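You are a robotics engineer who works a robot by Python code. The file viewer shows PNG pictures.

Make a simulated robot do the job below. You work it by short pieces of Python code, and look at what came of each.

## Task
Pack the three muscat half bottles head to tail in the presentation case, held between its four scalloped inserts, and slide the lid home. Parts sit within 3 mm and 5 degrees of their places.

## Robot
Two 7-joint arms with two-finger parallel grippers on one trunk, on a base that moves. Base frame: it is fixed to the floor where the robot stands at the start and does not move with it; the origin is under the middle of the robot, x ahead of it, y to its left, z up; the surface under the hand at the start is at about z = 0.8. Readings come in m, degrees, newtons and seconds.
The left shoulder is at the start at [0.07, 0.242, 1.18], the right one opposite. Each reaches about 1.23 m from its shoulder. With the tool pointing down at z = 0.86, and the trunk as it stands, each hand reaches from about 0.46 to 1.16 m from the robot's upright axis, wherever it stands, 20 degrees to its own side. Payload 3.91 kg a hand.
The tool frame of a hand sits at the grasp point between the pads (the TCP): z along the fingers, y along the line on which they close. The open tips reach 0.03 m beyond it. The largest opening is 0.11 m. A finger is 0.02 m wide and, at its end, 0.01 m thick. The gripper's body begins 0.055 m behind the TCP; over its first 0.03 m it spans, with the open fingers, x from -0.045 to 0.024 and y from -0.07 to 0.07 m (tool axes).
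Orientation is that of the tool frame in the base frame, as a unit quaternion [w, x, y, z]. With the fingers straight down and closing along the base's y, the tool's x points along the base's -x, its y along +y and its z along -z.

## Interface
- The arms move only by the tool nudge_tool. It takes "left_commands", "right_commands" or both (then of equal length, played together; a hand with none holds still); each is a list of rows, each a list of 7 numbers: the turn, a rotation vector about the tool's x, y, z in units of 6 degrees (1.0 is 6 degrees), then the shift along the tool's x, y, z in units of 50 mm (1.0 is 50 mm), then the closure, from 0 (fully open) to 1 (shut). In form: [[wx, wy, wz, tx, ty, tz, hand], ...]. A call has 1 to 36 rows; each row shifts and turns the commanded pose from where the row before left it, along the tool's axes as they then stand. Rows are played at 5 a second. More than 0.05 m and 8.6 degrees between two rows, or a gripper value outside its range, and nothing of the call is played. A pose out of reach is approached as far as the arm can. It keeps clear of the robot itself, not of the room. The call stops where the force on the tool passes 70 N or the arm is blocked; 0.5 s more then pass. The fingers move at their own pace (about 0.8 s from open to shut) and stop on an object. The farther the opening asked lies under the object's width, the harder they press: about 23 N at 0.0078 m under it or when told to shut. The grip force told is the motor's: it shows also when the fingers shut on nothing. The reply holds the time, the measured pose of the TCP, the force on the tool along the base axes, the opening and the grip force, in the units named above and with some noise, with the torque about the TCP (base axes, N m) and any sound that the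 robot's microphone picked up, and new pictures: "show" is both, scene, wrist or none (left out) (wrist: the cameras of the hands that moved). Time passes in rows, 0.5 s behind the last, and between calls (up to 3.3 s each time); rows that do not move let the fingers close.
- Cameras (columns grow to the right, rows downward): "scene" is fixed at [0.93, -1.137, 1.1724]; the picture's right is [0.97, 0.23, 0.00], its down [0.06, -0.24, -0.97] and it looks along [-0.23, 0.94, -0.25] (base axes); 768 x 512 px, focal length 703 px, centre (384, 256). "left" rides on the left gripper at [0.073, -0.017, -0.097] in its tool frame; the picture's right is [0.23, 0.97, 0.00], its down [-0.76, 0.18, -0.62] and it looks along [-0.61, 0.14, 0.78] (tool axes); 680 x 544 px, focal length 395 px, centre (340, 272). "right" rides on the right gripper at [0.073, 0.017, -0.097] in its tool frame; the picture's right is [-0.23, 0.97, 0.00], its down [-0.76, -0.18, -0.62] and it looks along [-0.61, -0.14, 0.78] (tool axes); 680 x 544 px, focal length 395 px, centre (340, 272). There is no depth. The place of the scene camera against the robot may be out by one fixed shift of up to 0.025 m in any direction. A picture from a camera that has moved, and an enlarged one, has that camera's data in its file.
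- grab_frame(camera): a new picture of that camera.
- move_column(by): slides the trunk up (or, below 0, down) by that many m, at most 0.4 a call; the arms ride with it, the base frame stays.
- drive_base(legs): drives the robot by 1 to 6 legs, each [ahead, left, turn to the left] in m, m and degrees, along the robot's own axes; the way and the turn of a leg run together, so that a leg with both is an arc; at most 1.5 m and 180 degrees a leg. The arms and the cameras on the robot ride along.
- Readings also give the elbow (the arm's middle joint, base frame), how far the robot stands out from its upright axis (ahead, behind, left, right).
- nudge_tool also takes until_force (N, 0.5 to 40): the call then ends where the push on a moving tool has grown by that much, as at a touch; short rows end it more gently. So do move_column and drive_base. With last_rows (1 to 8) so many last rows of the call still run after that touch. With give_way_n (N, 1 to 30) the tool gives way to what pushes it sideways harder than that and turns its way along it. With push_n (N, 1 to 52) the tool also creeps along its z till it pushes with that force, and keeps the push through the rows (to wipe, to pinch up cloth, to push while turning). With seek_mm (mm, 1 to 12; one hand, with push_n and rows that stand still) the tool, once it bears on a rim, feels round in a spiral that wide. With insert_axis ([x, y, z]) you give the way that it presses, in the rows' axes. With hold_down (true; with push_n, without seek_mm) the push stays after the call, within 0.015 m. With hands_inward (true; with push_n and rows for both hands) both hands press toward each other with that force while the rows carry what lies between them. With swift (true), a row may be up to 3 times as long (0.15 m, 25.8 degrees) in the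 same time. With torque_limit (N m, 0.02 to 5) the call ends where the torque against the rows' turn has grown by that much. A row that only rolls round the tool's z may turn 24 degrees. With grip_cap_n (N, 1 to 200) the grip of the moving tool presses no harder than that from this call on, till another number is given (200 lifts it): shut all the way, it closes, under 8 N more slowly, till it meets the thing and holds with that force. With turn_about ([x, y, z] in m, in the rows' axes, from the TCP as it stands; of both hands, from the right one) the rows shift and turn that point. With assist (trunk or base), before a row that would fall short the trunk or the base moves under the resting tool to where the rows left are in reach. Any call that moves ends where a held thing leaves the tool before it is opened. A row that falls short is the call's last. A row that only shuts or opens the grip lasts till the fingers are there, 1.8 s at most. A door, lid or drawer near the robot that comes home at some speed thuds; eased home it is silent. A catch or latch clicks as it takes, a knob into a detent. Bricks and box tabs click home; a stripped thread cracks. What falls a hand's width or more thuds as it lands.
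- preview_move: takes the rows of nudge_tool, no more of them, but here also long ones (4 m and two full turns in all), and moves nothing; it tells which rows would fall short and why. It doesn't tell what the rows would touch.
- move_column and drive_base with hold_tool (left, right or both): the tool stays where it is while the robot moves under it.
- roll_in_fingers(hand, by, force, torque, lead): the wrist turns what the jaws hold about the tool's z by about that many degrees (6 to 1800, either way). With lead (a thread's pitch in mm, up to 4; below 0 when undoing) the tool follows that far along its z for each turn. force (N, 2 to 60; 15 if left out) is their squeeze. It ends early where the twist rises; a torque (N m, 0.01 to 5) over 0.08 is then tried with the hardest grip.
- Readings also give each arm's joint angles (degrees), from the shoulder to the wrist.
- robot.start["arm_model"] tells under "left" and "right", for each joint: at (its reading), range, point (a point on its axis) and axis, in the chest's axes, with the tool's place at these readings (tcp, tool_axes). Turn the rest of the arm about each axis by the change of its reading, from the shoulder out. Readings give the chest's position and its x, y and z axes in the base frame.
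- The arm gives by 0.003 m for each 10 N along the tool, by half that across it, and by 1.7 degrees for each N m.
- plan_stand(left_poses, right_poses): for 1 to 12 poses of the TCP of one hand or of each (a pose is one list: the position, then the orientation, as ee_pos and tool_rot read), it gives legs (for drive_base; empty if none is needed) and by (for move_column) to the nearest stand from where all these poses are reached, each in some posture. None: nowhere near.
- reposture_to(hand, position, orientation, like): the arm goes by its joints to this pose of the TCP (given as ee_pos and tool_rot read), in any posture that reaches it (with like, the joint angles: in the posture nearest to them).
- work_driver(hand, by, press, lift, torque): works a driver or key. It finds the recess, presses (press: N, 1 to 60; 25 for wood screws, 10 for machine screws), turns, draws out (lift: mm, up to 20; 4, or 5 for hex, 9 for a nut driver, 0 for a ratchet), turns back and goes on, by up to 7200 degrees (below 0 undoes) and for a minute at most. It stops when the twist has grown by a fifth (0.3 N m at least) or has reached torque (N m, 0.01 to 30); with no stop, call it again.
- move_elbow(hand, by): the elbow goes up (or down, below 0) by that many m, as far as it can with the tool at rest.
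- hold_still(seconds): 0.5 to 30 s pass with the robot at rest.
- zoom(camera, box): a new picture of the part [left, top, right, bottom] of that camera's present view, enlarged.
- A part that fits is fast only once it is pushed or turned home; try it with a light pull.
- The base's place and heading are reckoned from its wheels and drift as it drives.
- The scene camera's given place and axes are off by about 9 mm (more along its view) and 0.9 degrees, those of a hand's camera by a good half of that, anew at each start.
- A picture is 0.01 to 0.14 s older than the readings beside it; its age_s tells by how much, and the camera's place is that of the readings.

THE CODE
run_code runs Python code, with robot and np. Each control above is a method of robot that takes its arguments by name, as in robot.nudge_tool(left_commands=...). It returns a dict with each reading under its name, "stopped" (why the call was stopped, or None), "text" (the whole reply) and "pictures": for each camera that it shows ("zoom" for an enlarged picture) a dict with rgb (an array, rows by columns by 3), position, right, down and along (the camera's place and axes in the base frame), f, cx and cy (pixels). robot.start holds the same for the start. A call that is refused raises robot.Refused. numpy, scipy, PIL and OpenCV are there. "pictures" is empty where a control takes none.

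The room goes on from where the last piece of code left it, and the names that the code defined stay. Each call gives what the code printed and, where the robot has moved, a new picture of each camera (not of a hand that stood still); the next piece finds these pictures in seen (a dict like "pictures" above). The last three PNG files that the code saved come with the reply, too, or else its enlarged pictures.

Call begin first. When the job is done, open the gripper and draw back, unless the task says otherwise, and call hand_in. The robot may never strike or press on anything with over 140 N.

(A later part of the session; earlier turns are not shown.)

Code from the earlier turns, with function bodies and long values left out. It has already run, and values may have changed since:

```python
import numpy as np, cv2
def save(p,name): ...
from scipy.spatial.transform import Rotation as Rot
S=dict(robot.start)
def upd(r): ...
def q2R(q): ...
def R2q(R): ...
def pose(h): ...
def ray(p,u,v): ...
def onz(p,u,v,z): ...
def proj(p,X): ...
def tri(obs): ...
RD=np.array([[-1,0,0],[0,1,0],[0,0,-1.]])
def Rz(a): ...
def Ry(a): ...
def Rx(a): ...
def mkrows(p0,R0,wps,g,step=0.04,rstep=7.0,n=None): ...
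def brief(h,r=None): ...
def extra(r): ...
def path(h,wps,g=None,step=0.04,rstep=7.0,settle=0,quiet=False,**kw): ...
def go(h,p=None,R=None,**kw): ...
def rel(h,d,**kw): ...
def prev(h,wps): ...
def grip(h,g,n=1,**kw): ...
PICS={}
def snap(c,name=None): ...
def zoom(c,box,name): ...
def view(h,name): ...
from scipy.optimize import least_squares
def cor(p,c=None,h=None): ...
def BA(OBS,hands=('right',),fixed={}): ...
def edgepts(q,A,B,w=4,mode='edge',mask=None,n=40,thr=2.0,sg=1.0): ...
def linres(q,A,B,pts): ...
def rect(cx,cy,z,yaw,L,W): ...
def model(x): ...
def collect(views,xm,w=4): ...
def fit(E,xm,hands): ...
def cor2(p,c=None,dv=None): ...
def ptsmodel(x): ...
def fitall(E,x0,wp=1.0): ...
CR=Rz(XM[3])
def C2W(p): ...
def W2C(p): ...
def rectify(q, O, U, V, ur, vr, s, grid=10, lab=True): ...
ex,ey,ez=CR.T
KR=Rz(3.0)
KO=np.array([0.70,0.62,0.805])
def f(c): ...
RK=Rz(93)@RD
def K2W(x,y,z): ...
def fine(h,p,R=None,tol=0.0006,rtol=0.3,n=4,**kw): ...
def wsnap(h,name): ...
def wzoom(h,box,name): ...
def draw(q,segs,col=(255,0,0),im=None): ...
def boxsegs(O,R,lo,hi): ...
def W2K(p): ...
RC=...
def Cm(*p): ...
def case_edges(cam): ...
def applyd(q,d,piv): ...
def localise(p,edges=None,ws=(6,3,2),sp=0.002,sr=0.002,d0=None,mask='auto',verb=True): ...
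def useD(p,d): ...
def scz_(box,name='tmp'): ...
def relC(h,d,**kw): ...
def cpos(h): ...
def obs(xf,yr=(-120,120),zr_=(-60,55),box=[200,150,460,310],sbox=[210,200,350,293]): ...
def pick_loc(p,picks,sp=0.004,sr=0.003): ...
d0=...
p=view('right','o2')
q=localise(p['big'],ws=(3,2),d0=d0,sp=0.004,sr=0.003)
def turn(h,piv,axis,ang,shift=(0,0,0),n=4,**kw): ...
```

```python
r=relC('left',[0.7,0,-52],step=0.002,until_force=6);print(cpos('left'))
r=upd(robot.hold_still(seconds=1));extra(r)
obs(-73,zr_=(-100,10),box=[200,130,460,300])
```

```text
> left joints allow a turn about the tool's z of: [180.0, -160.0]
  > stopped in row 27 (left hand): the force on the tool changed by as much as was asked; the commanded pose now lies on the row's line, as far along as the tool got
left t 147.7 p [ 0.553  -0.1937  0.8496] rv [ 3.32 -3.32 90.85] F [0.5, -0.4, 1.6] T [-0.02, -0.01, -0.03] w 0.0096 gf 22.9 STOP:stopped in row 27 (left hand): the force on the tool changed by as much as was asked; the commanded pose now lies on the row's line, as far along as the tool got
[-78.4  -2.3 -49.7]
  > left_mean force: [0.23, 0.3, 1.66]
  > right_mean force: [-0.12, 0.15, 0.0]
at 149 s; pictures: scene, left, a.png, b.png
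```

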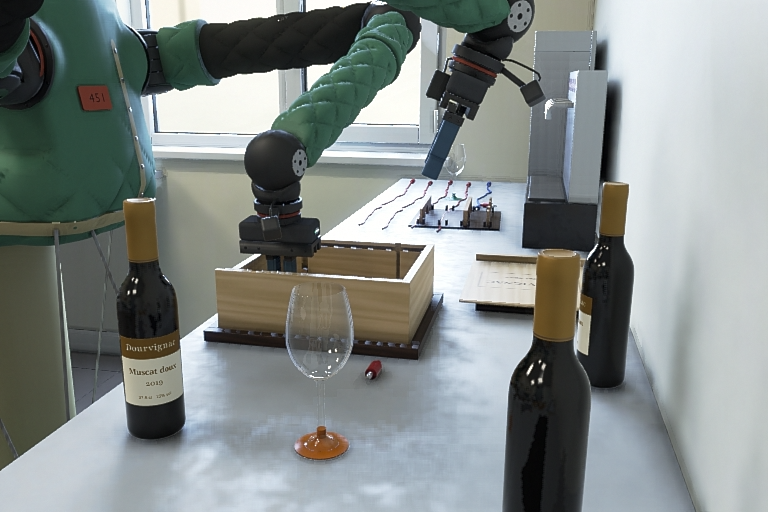

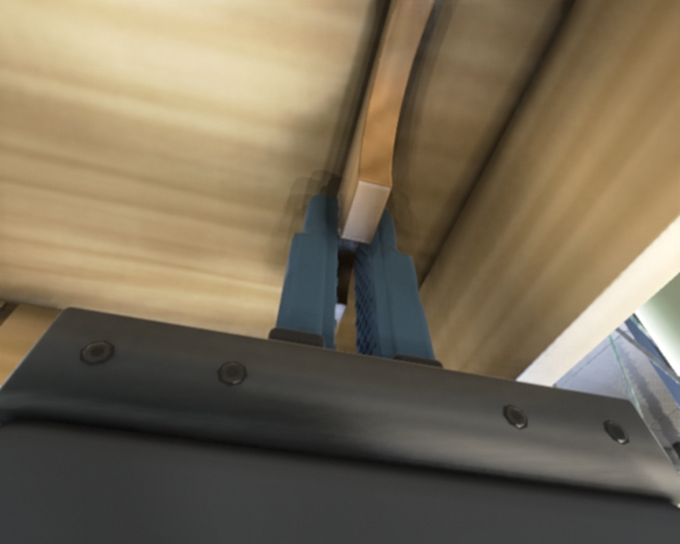

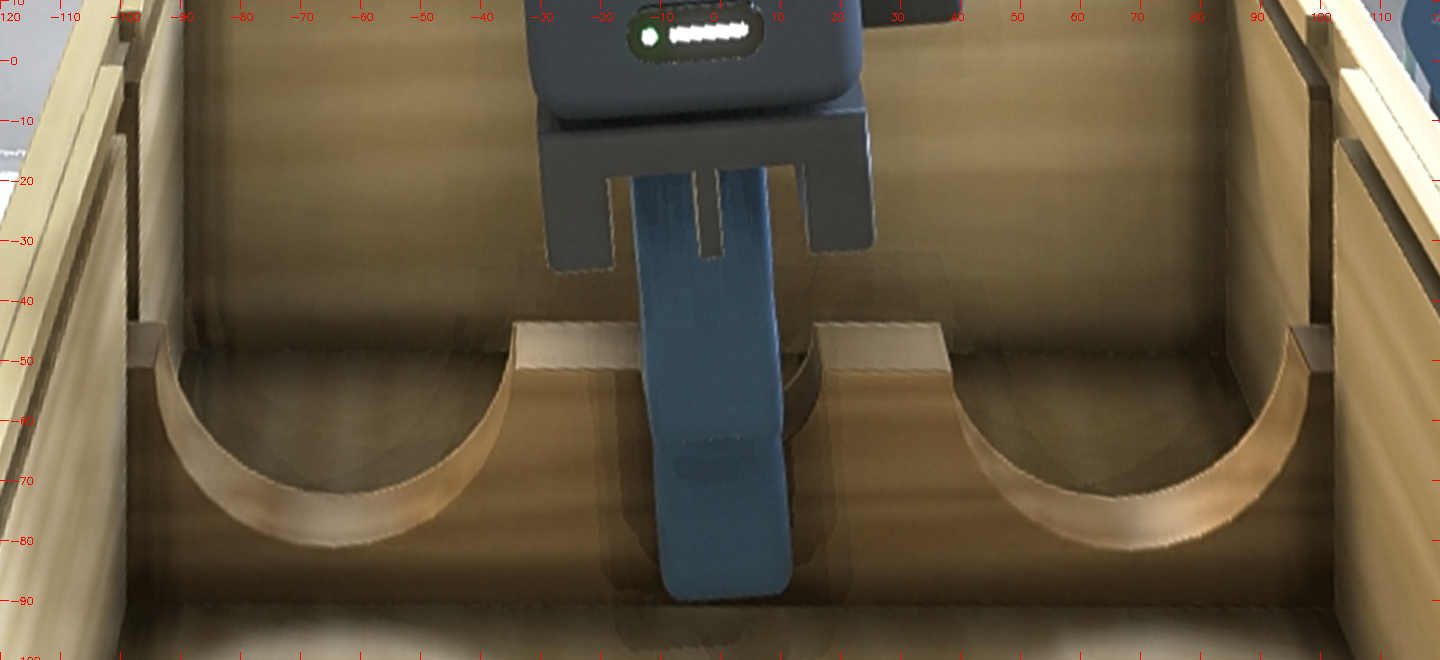

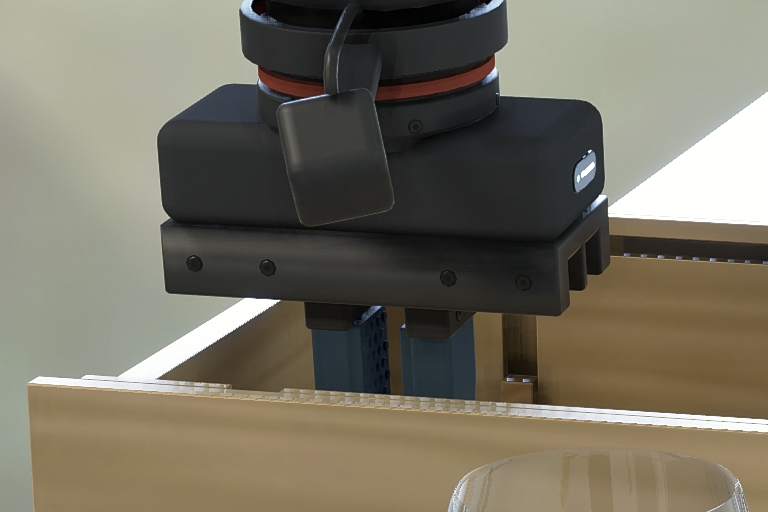

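```python
grip('left',0.78)
relC('left',[0,0,50],step=0.01);relC('left',[0,0,90])
path('left',[([0.58,0.15,1.04],RK),([0.72,0.45,1.0],RK),(K2W(93,-45,125),RK)],g=0.72)
pa=view('left','h4a')
go('left',K2W(93,-1.5,95),RK,settle=1)
pb=view('left','h4b')
for p,n in((pa,'a.png'),(pb,'b.png')):
    q=cor(p['big']);save(draw(q,boxsegs(KO,KR,(90,-105,1),(96,102,40.5)))[:800,200:1160],n)
```

```text
> left_mean force: [0.44, 0.04, 1.0]
  > right_mean force: [-0.06, 0.03, -0.14]
  > left joints allow a turn about the tool's z of: [180.0, -160.0]
left t 149.3 p [ 0.5534 -0.1938  0.8485] rv [ 3.32 -3.44 90.85] F [0.4, 0.0, -0.6] T [0.0, -0.01, 0.0] w 0.0245 gf 0.1 
  > left joints allow a turn about the tool's z of: [180.0, -160.0]
left t 150.7 p [ 0.5524 -0.1923  0.8983] rv [ 3.32 -3.32 90.85] F [-0.5, 0.2, -0.4] T [0.06, -0.03, -0.02] w 0.0245 gf 0.0 
  > left joints allow a turn about the tool's z of: [180.0, -190.0]
left t 151.7 p [ 0.5524 -0.1935  0.9905] rv [ 3.32 -3.32 90.85] F [0.1, 0.5, 0.3] T [-0.02, 0.04, -0.02] w 0.0245 gf 0.1 
  > left joints allow a turn about the tool's z of: [100.0, -240.0]
left t 157.4 p [0.7962 0.583  0.9318] rv [ 0.   -0.13 92.75] F [0.1, -0.4, -0.3] T [0.01, 0.02, -0.03] w 0.0306 gf 0.0 
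  > left joints allow a turn about the tool's z of: [100.0, -240.0]
left t 158.9 p [0.7931 0.6218 0.8975] rv [ 0.   -0.13 93.24] F [0.7, 0.9, -0.3] T [0.01, 0.03, 0.0] w 0.0306 gf 0.0
at 159 s; pictures: scene, left, a.png, b.png
```

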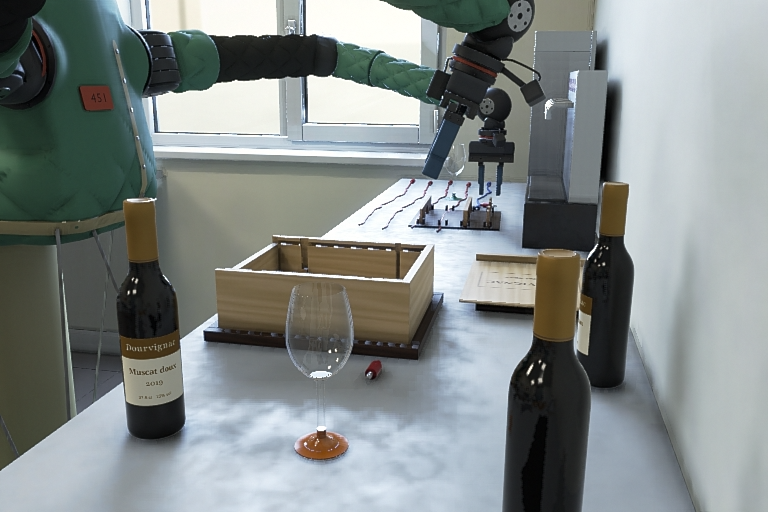

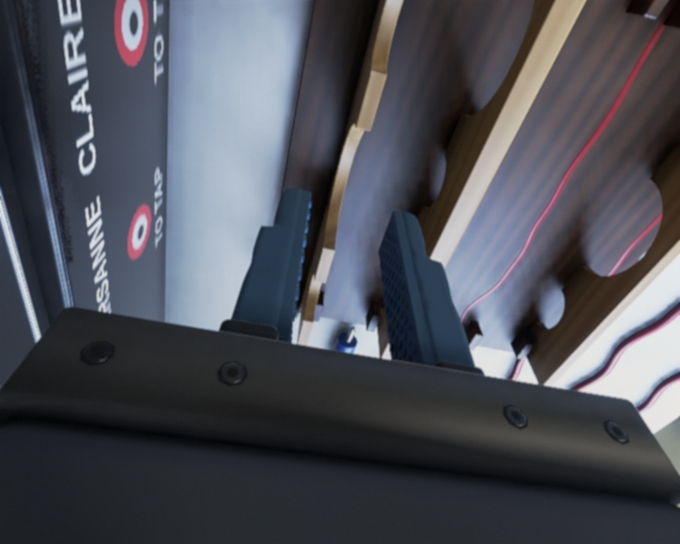

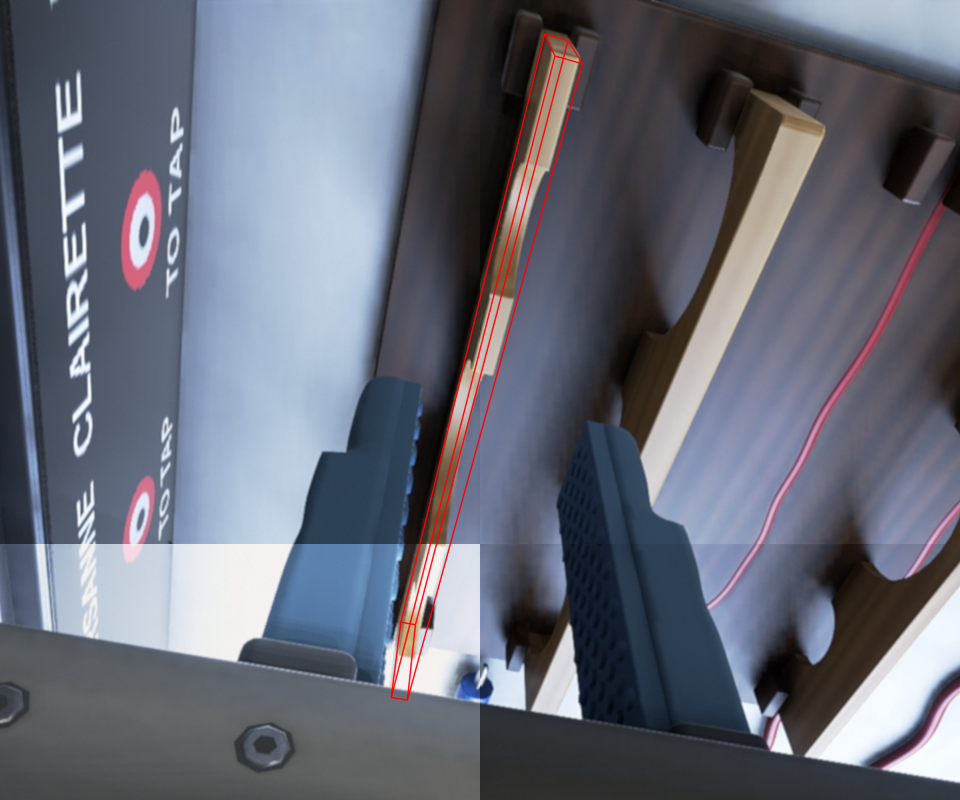

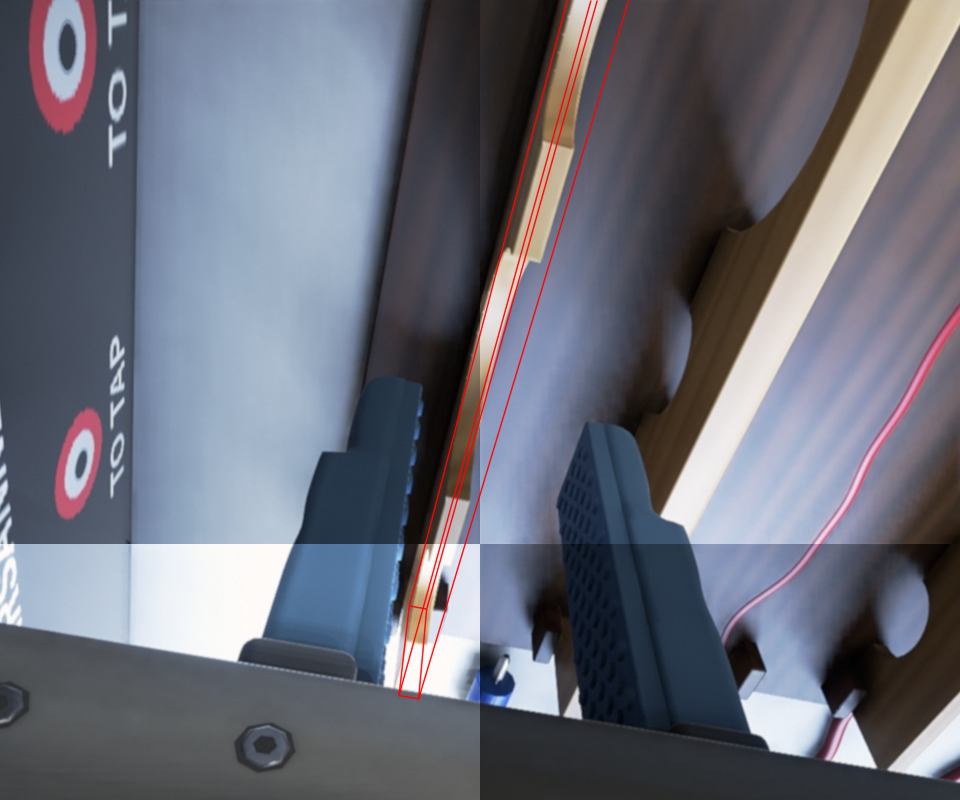

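```python
qa,qb=cor(pa['big']),cor(pb['big'])
for q,pts in((qa,[(492,295),(513,298),(474,372),(494,375),(428,546),(447,547)]),(qb,[(544,142),(574,148),(515,257),(540,263),(447,496),(469,499)])):
    print([W2K(onz(q,u+200,v,0.8445)).round(1).tolist() for u,v in pts])
print('base line',onz(qb,348,0,0.80),onz(qb,330,640,0.80),onz(qa,396,0,0.80),onz(qa,368,630,0.8))
save(pb['big']['rgb'][:700,:500],'a.png');save(pa['big']['rgb'][:700,:500],'b.png')
save(scz_([480,150,660,270]),'c.png')
```

```text
[[96.4, -52.4, 39.5], [91.1, -52.9, 39.5], [96.0, -31.1, 39.5], [90.6, -31.5, 39.5], [96.5, 29.8, 39.5], [90.7, 28.8, 39.5]]
[[97.3, -53.1, 39.5], [91.7, -53.5, 39.5], [96.9, -31.8, 39.5], [91.7, -31.9, 39.5], [97.6, 28.0, 39.5], [92.2, 27.5, 39.5]]
base line [0.8844 0.5784 0.8   ] [0.8829 0.7792 0.8   ] [0.8863 0.5385 0.8   ] [0.8827 0.766  0.8   ]
at 159 s; pictures: a.png, b.png, c.png
```

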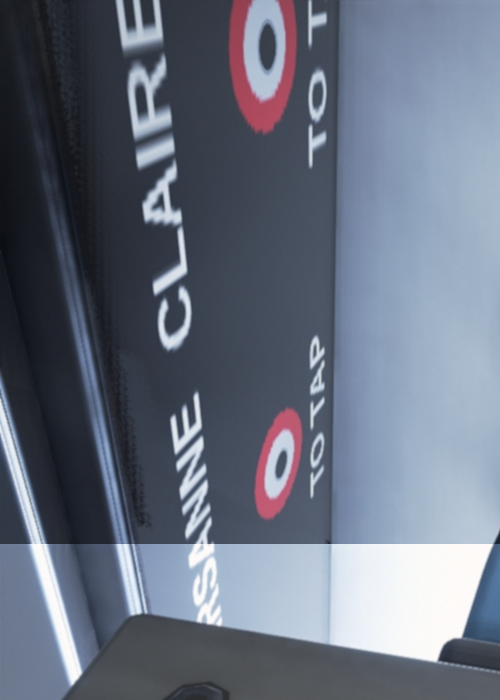

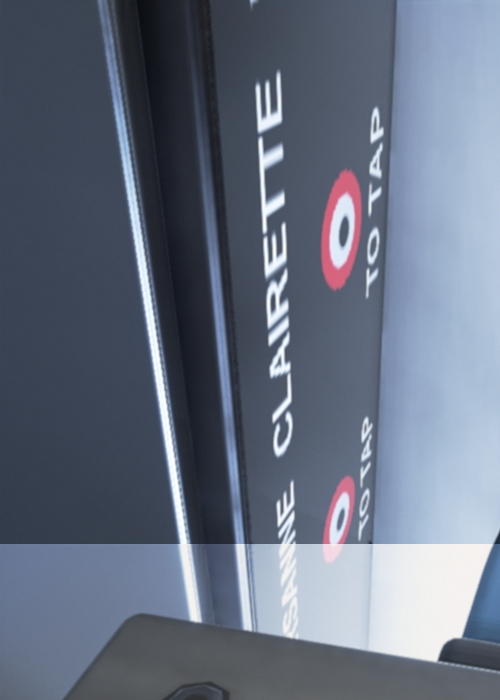

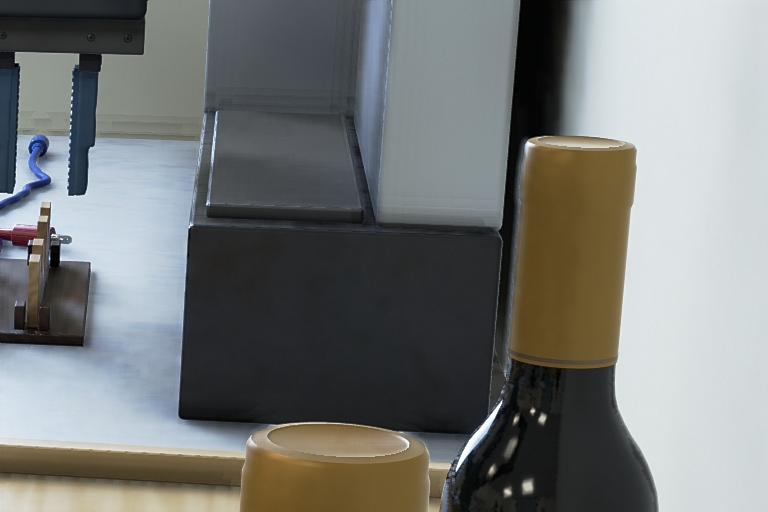

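```python
t=K2W(93.3,-1.5,33.3)
r=go('left',t+[0,0,0.02],RK,step=0.005,until_force=5)
if not r['stopped']: r=go('left',t,RK,step=0.003,until_force=4)
print(W2K(pose('left')[0]))
```

```text
> left joints allow a turn about the tool's z of: [100.0, -240.0]
left t 161.5 p [0.7929 0.6205 0.8611] rv [ 0.    0.   92.92] F [0.0, 0.5, 0.0] T [-0.03, 0.01, 0.04] w 0.0306 gf 0.0 
  > left joints allow a turn about the tool's z of: [100.0, -240.0]
left t 163.6 p [0.793  0.6247 0.8387] rv [ 0.    0.   92.75] F [0.6, -0.4, 0.0] T [0.0, 0.04, -0.04] w 0.0306 gf 0.1 
[93.1185 -0.1737 33.7   ]
at 164 s; pictures: scene, left
```

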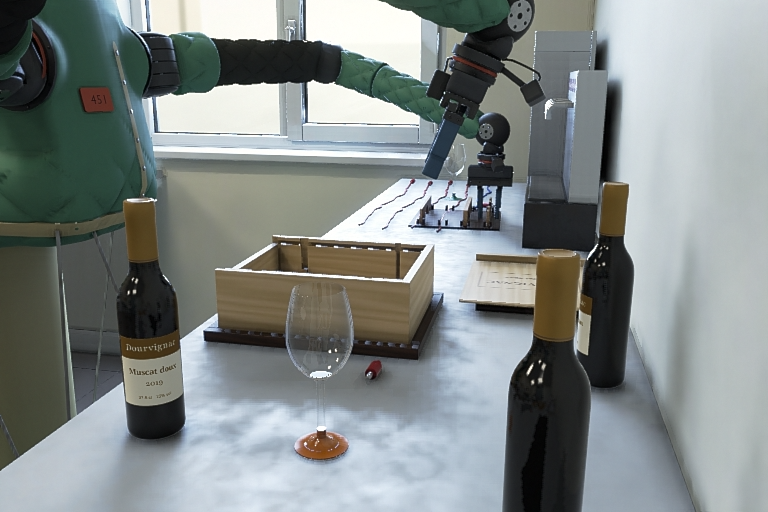

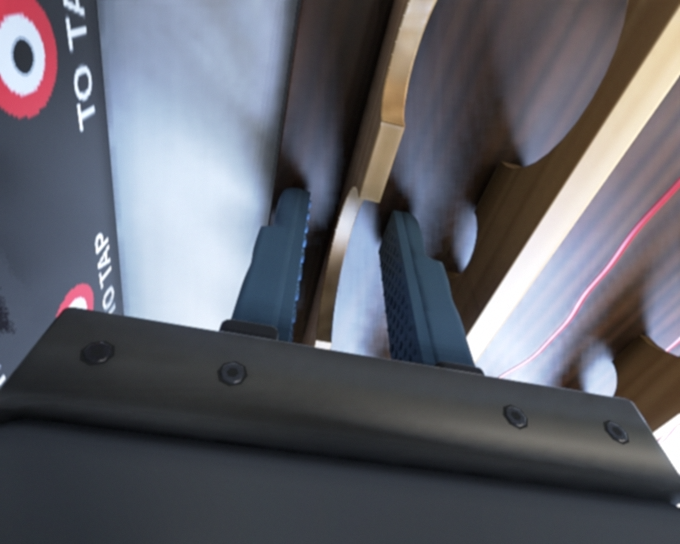

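```python
grip('left',1.0,n=5)
GR4=pose('left')
r=rel('left',[0,0,0.03],step=0.005,until_force=8)
if not r['stopped']:
    rel('left',[-0.02,0,0.12])
    RO2=Rz(8)@Ry(-10)@RD
    wps=[([0.76,-0.28,1.16],Rz(-120)@RD),([0.62,-0.26,1.16],Rz(-50)@RD),([0.51,-0.21,1.08],RO2)]
    prev('right',wps)
```

```text
> left_mean force: [0.09, -0.05, -0.03]
  > right_mean force: [-0.11, 0.01, 0.12]
  > left joints allow a turn about the tool's z of: [100.0, -240.0]
left t 165.2 p [0.7934 0.6243 0.8384] rv [ 0.    0.13 92.75] F [0.0, -0.9, 0.3] T [-0.05, -0.01, 0.02] w 0.0056 gf 23.0 
  > left joints allow a turn about the tool's z of: [100.0, -240.0]
left t 166.8 p [0.7925 0.6248 0.8684] rv [-0.13  0.   92.75] F [-0.7, 0.8, -0.6] T [-0.02, 0.02, 0.05] w 0.0056 gf 22.8 
  > left joints allow a turn about the tool's z of: [100.0, -240.0]
left t 168.1 p [0.7728 0.6249 0.9883] rv [ 0.    0.13 92.75] F [-0.1, 0.0, 0.0] T [-0.02, -0.04, -0.01] w 0.0056 gf 23.3 
every row is in reach
at 168 s; pictures: scene, left
```

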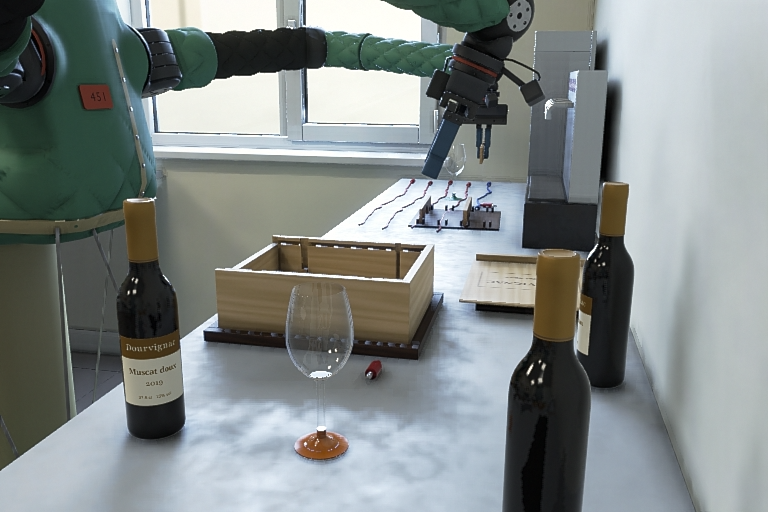

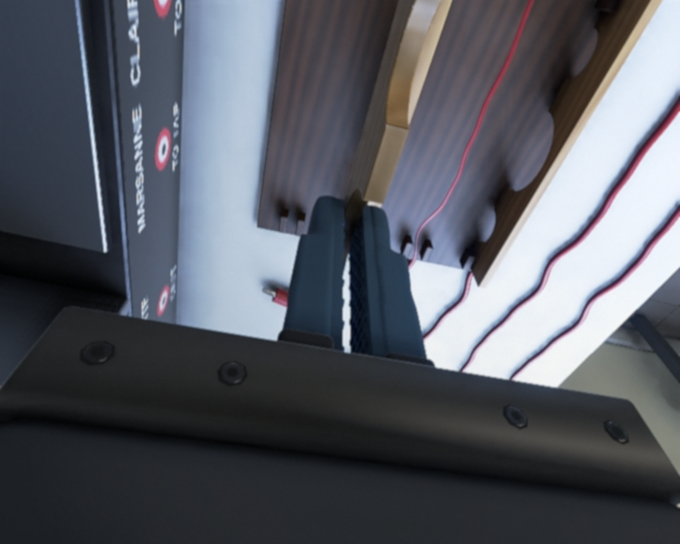

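```python
path('right',wps);print(S['right_elbow'],S['right_joint angles'])
path('left',[([0.72,0.35,1.0],RK),(C2W([0.0783,0,0.09]),RC)])
t=Cm(78.3,0,33+7);go('left',t,RC,step=0.01,settle=2);print(cpos('left'))
p=view('right','o3');save(p['big'],'c.png')
save(scz_([330,190,470,283]),'b.png')
```

```text
> right joints allow a turn about the tool's z of: [280.0, -60.0]
right t 174.8 p [ 0.5092 -0.2114  1.0792] rv [ 0.8  -9.65  7.92] F [-0.5, -0.1, -0.1] T [0.03, 0.03, 0.01] w 0.1098 gf 0.0 
[0.3348, -0.7008, 1.2972] [116.0, 61.5, -104.1, 142.2, -85.1, 82.6, -108.3]
  > left joints allow a turn about the tool's z of: [160.0, -210.0]
left t 180.1 p [ 0.7103 -0.1899  0.9882] rv [-0.38 -0.13 91.13] F [-0.8, 0.5, 0.1] T [-0.01, 0.02, 0.03] w 0.0056 gf 22.6 
  > left_mean force: [-0.43, -0.1, -0.26]
  > right_mean force: [0.28, 0.07, 0.09]
  > left joints allow a turn about the tool's z of: [160.0, -200.0]
left t 182.3 p [ 0.7097 -0.1884  0.9399] rv [ 0.26  0.26 91.13] F [0.6, 0.1, 0.6] T [0.01, -0.01, -0.01] w 0.0056 gf 22.5 
[78.3  0.5 40.6]
at 183 s; pictures: scene, right, left, c.png, b.png
```

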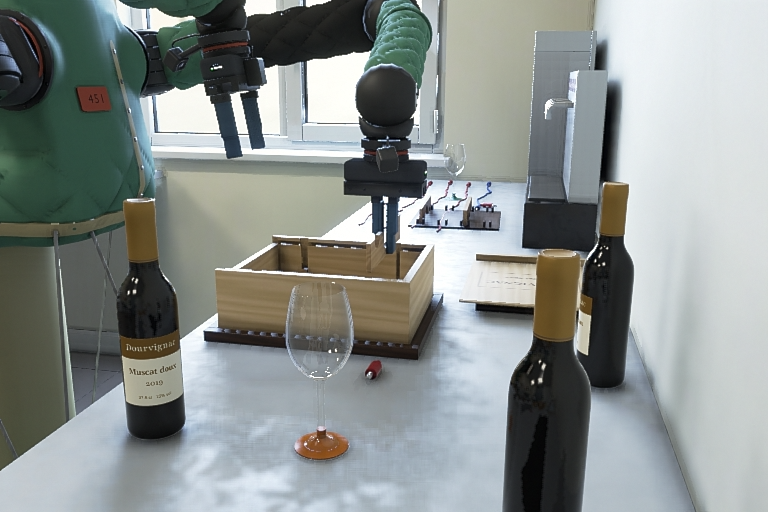

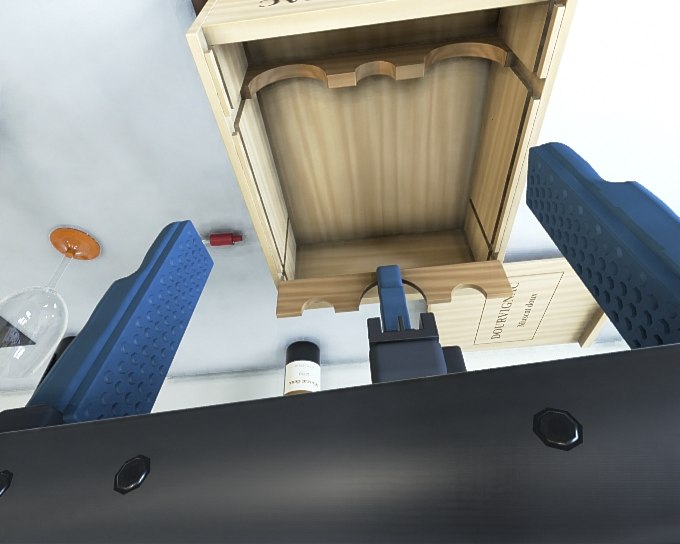

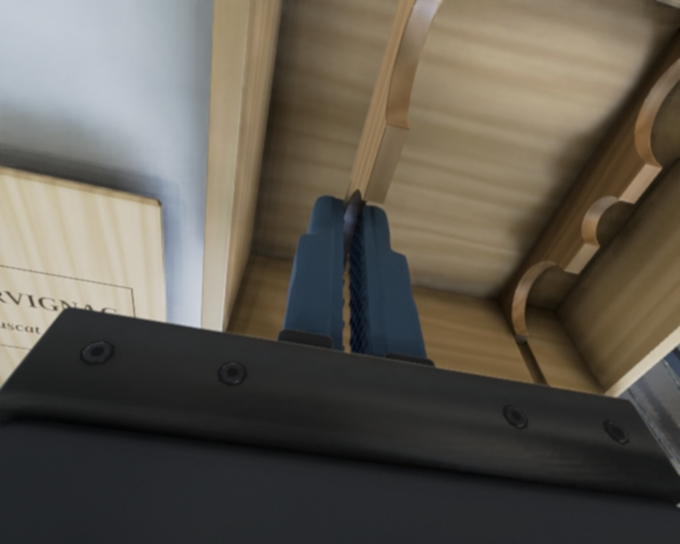

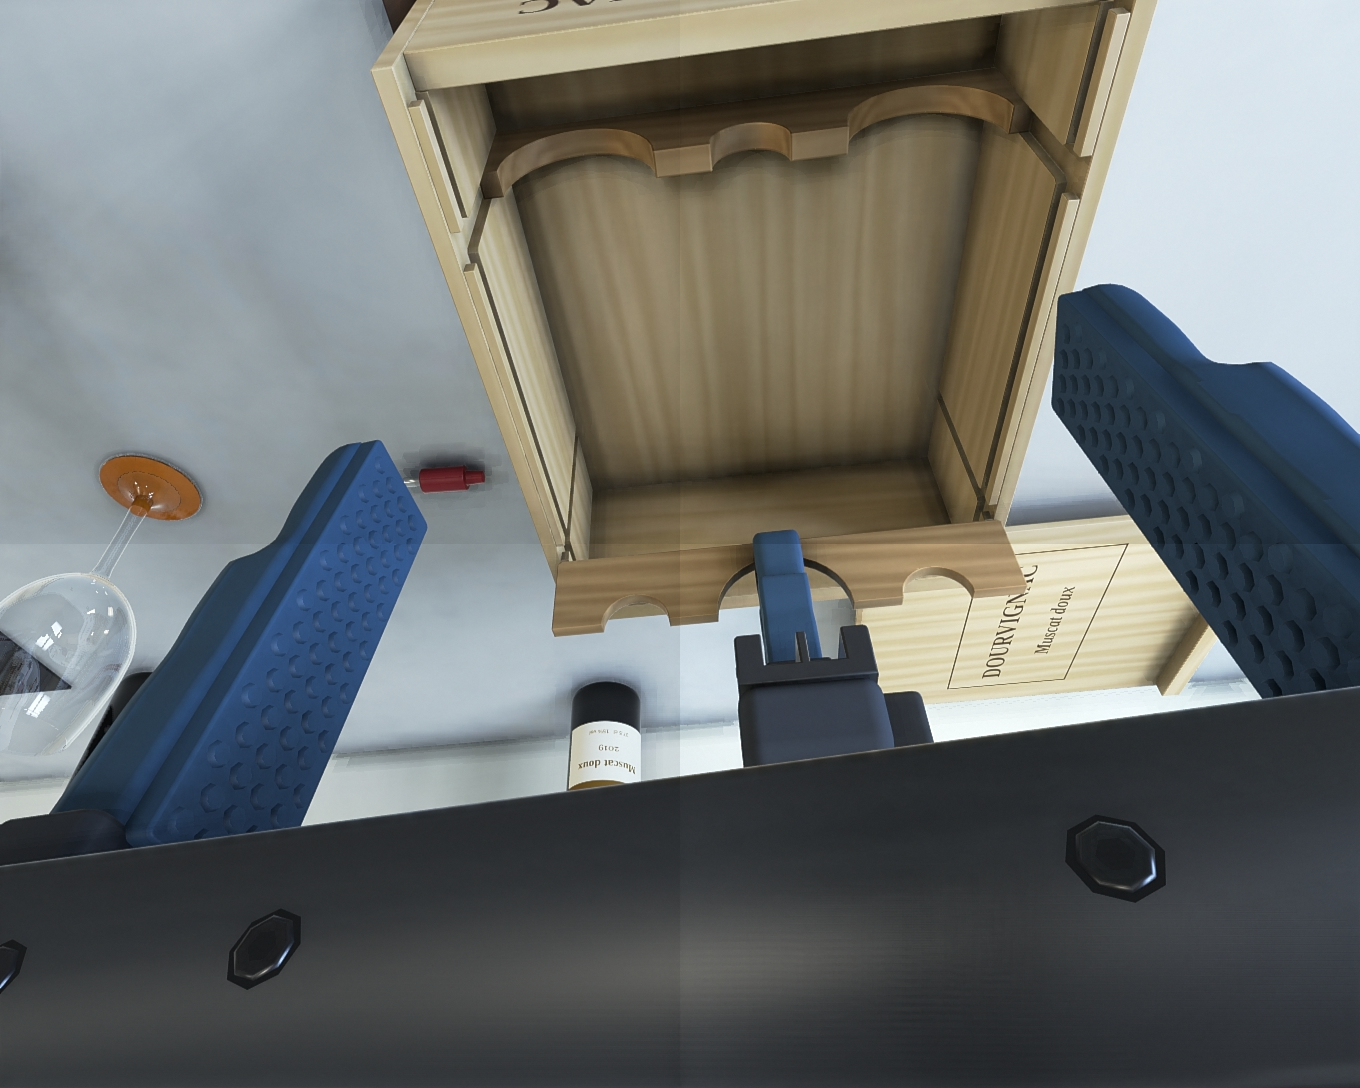

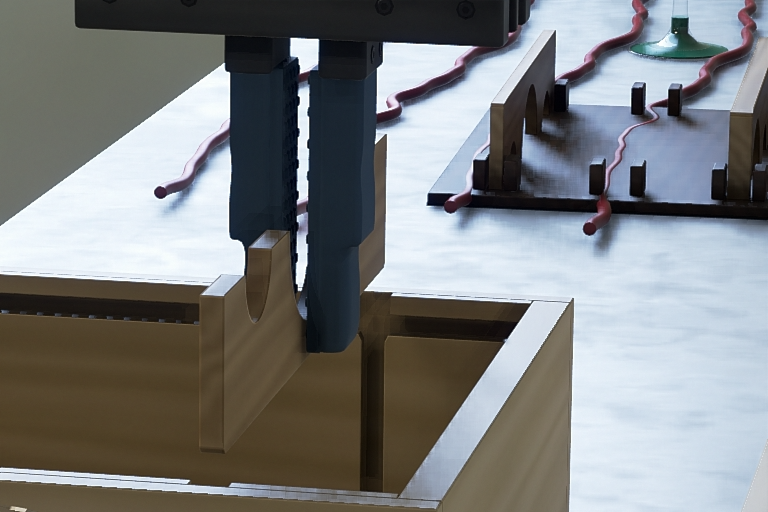

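```python
d0=pick_loc(PICS['o3']['big'],[((371,70),Cm(-135.3,-111.3,0)),((592,489),Cm(124.7,-100.7,-90.5)),((927,458),Cm(124.7,100.7,-90.5)),((1078,198),Cm(-71.4,104.7,0))])
q=localise(PICS['o3']['big'],ws=(3,2),d0=d0,sp=0.004,sr=0.003);DR=q['d']
save(draw(q,case_edges(q['position']))[:660,330:1200],'c.png')
def obs2(xf,xc,box,sbox,zr_=(-35,50)):
    s1=scz_(sbox);zr=useD(wzoom('right',box,'t'),DR)
    a=rectify(zr,Cm(xf,0,0),ey,ez,(-120,120),zr_,6)
    b=np.hstack([rectify(s1,Cm(0,yy,0),ex,ez,(xc-30,xc+30),(-25,30),12)[:,:720] for yy in(-103.5,103.5)])
    save(np.vstack([a[:,:1440],b]),'a.png')
obs2(75,78,[265,210,525,330],[330,200,470,293])
```

```text
[-0.1 -0.   0.1  0.7  0.2 -1.5  0.   0.5  0.2 -0.2 -0.1 -0.4  0.7  0.7] [ 0.0009 -0.0008 -0.0004 -0.0013  0.0021  0.002 ]
loc 15 edges med 0.14652142162906123 d [ 0.6 -1.8 -1.4] [0.03 0.08 0.13]
at 183 s; pictures: c.png, a.png
```

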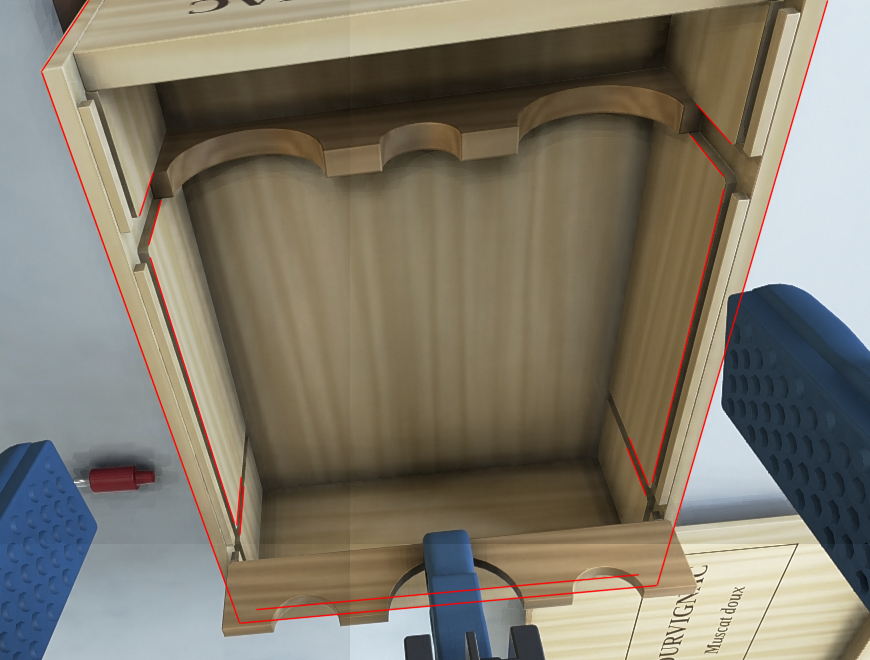

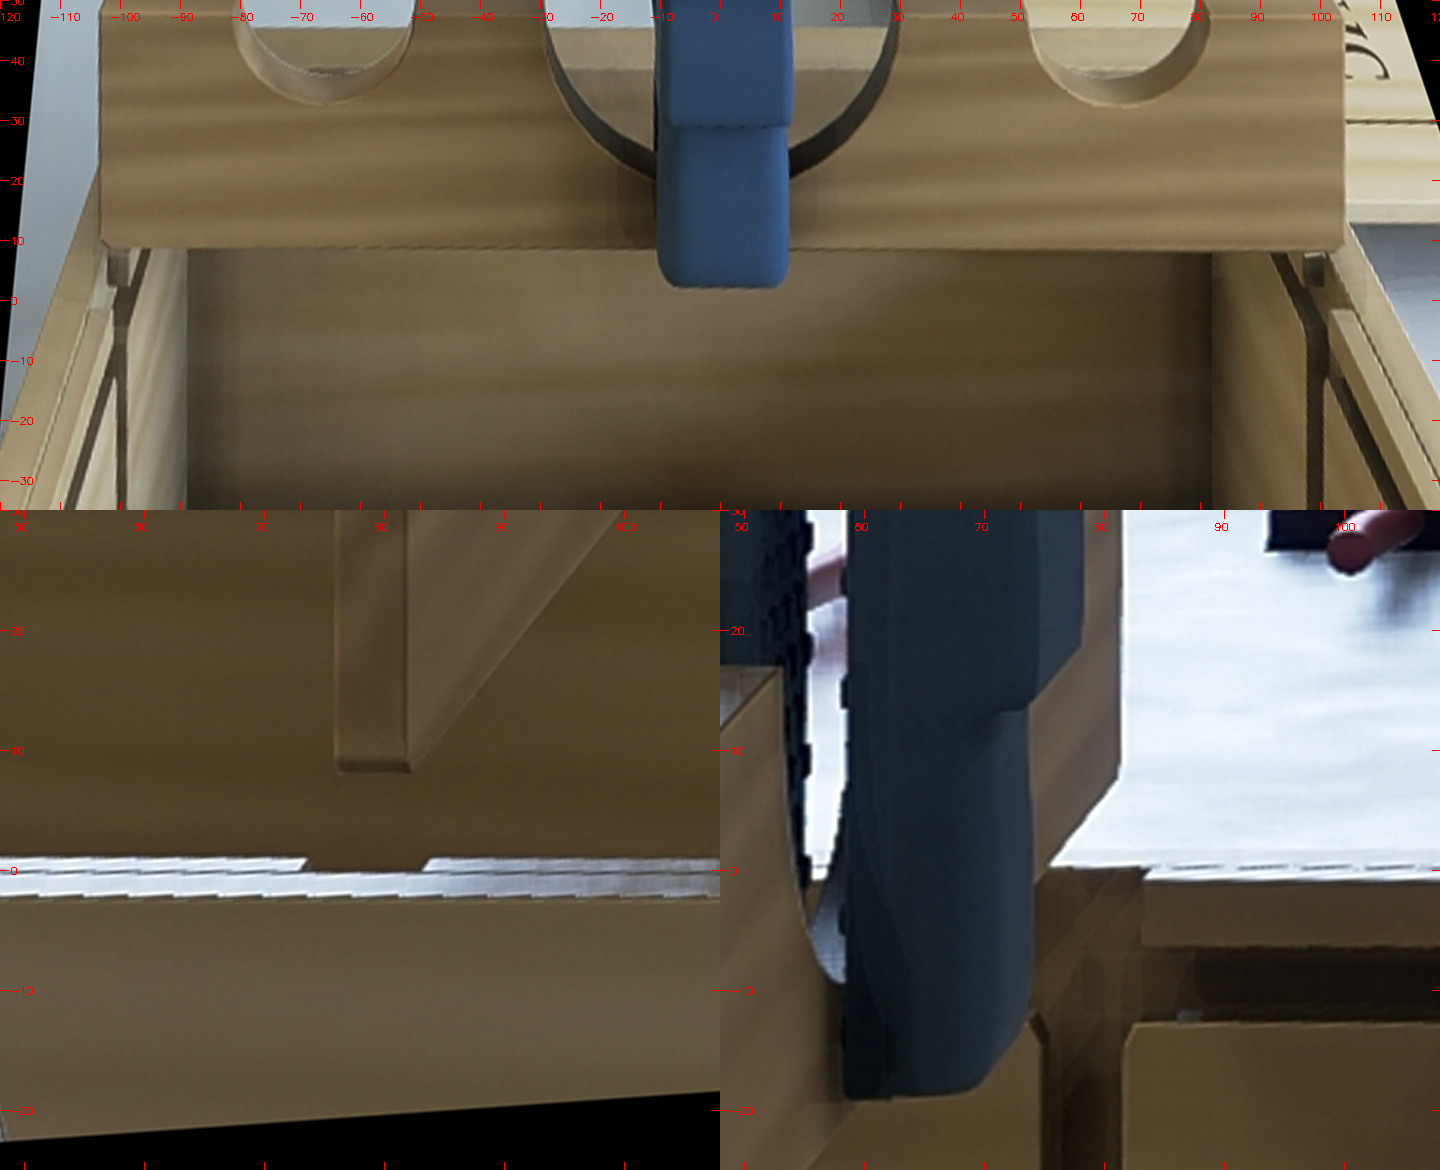

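```python
r=relC('left',[-0.3,-0.3,-12],step=0.0015,until_force=3);print(cpos('left'))
obs2(75,78,[265,200,525,330],[330,200,470,293])
```

```text
> left joints allow a turn about the tool's z of: [160.0, -200.0]
left t 185.1 p [ 0.7097 -0.1864  0.9266] rv [ 0.26  0.26 91.13] F [0.7, 0.0, -0.6] T [0.02, -0.01, 0.0] w 0.0056 gf 23.4 
[78.4  2.5 27.3]
at 185 s; pictures: scene, left, a.png
```

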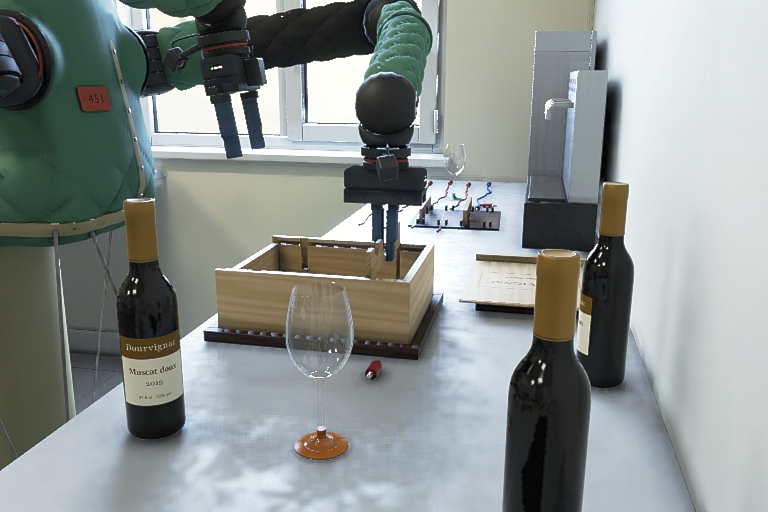

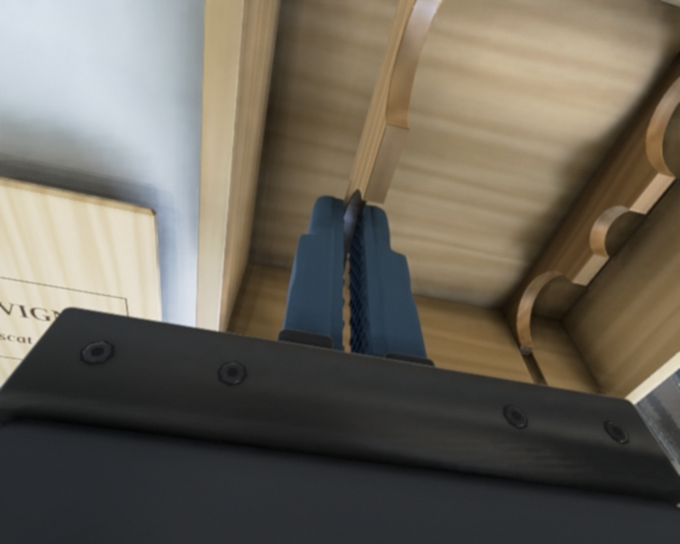

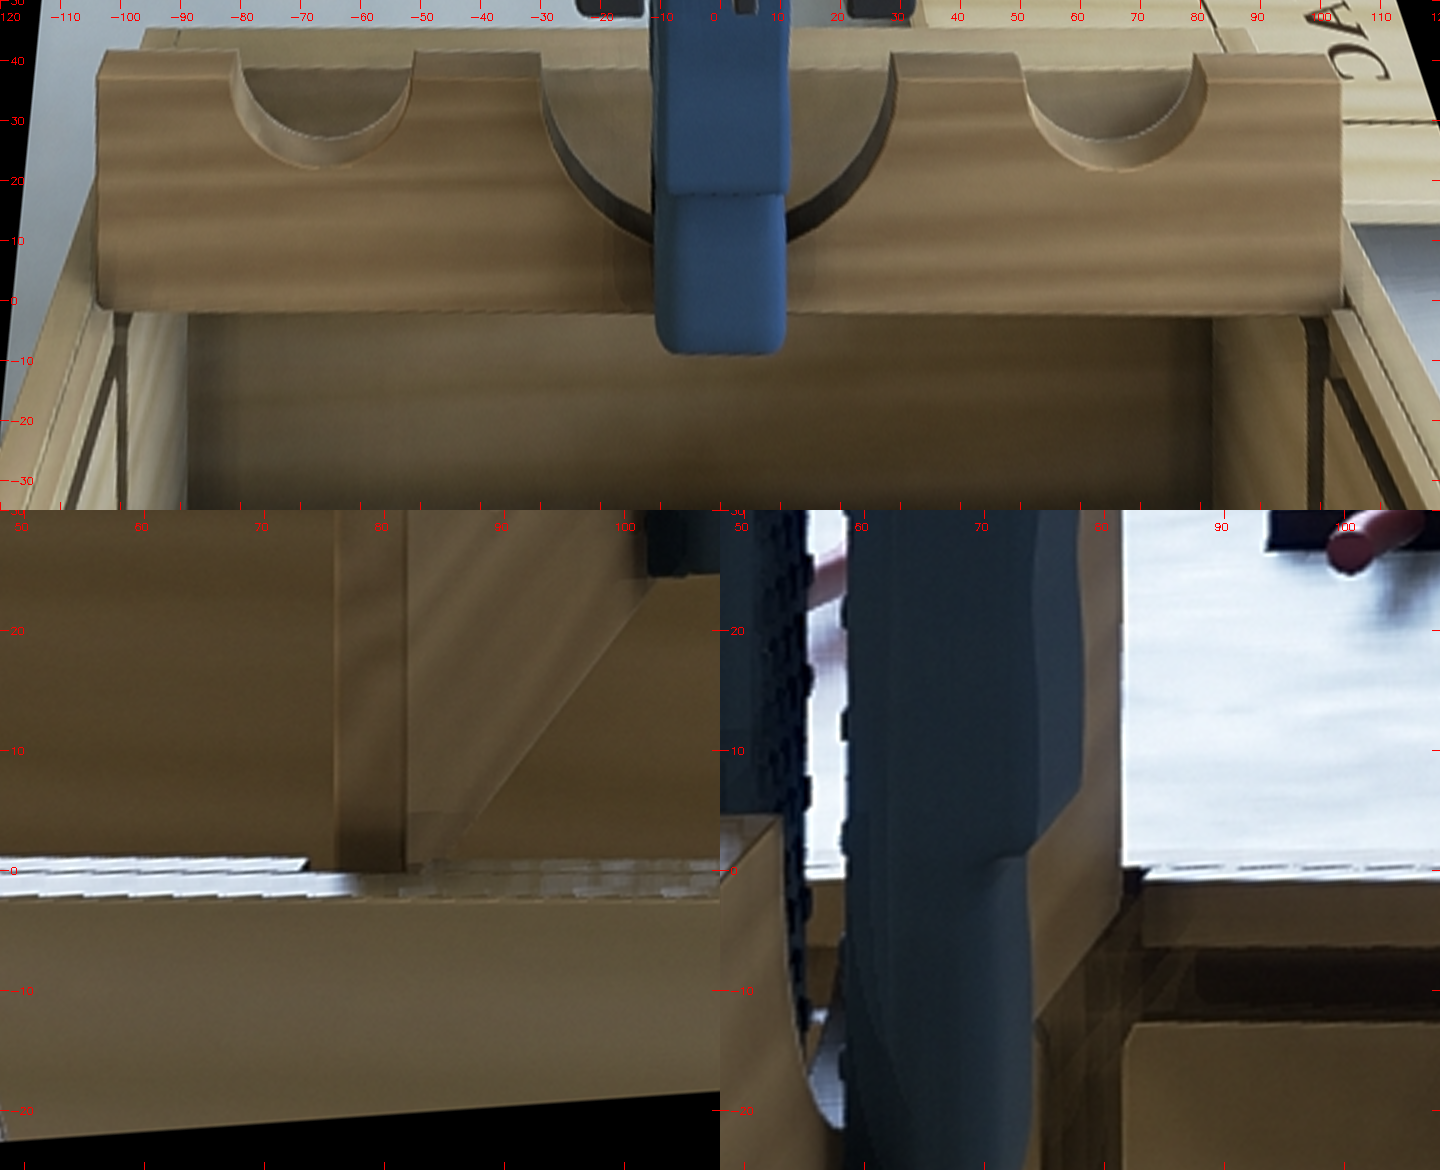

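```python
r=relC('left',[0,0,-28],step=0.0015,until_force=4);print(cpos('left'))
def obs3(xf,box,zr_=(-95,30)):
    zr=useD(wzoom('right',box,'t'),DR);save(rectify(zr,Cm(xf,0,0),ey,ez,(-120,120),zr_,5),'a.png')
obs3(75,[265,170,525,330],(-70,30))
```

```text
> left joints allow a turn about the tool's z of: [160.0, -180.0]
left t 189.2 p [ 0.7105 -0.1879  0.8982] rv [ 0.13  0.   90.97] F [0.8, -0.9, 0.7] T [0.0, -0.01, -0.03] w 0.0056 gf 22.2 
[79.1  1.  -1.1]
at 189 s; pictures: scene, left, a.png
```

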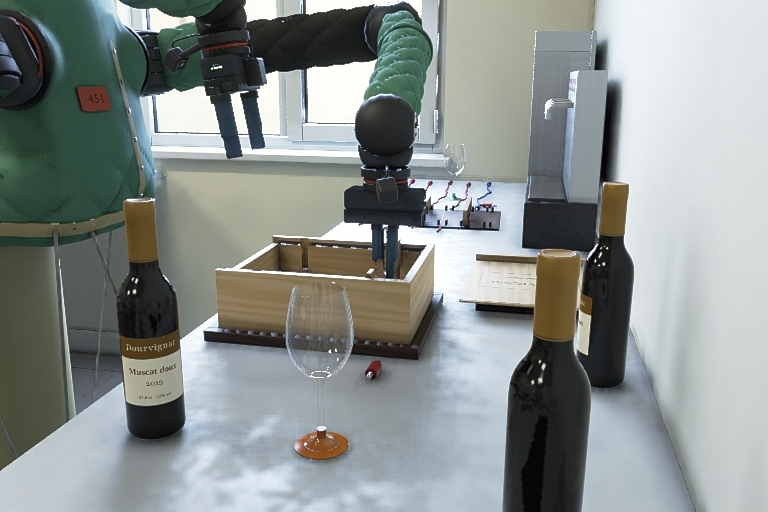

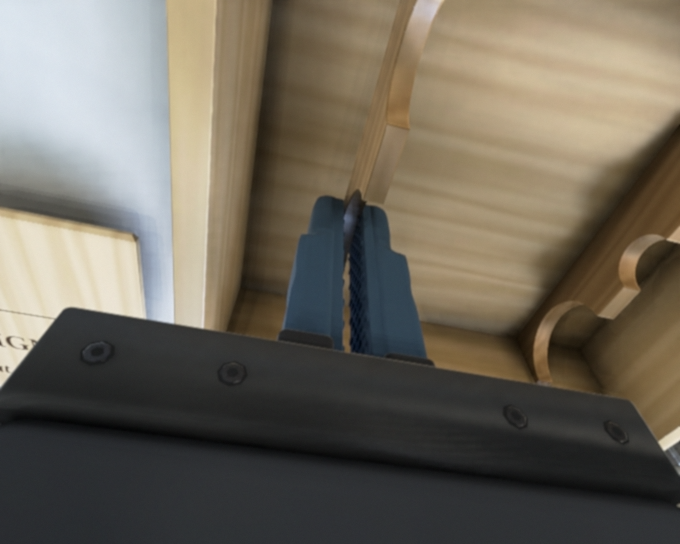

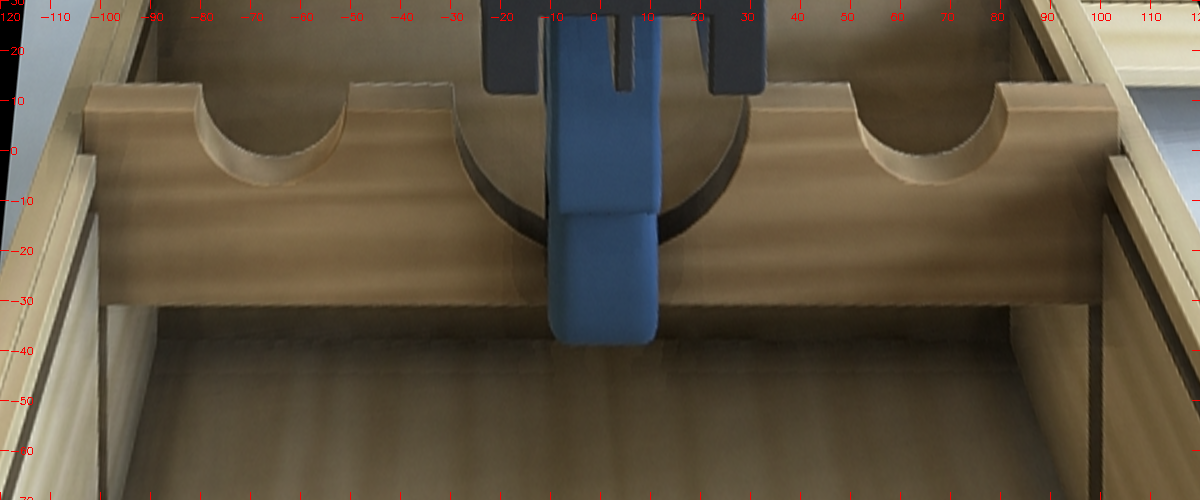

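```python
r=relC('left',[0,0,-49],step=0.0025,until_force=5);print(cpos('left'))
obs3(75,[265,150,525,310],(-100,0))
s1=scz_([330,200,470,293]);save(rectify(s1,Cm(0,-24,0),ex,ez,(60,160),(-20,40),8),'b.png')
```

```text
> left joints allow a turn about the tool's z of: [160.0, -180.0]
left t 193.6 p [ 0.71   -0.1866  0.8511] rv [ 0.13  0.   90.97] F [1.0, -0.2, -0.6] T [-0.01, -0.03, -0.01] w 0.0056 gf 23.2 
[ 78.7   2.3 -48.2]
at 194 s; pictures: scene, left, a.png, b.png
```

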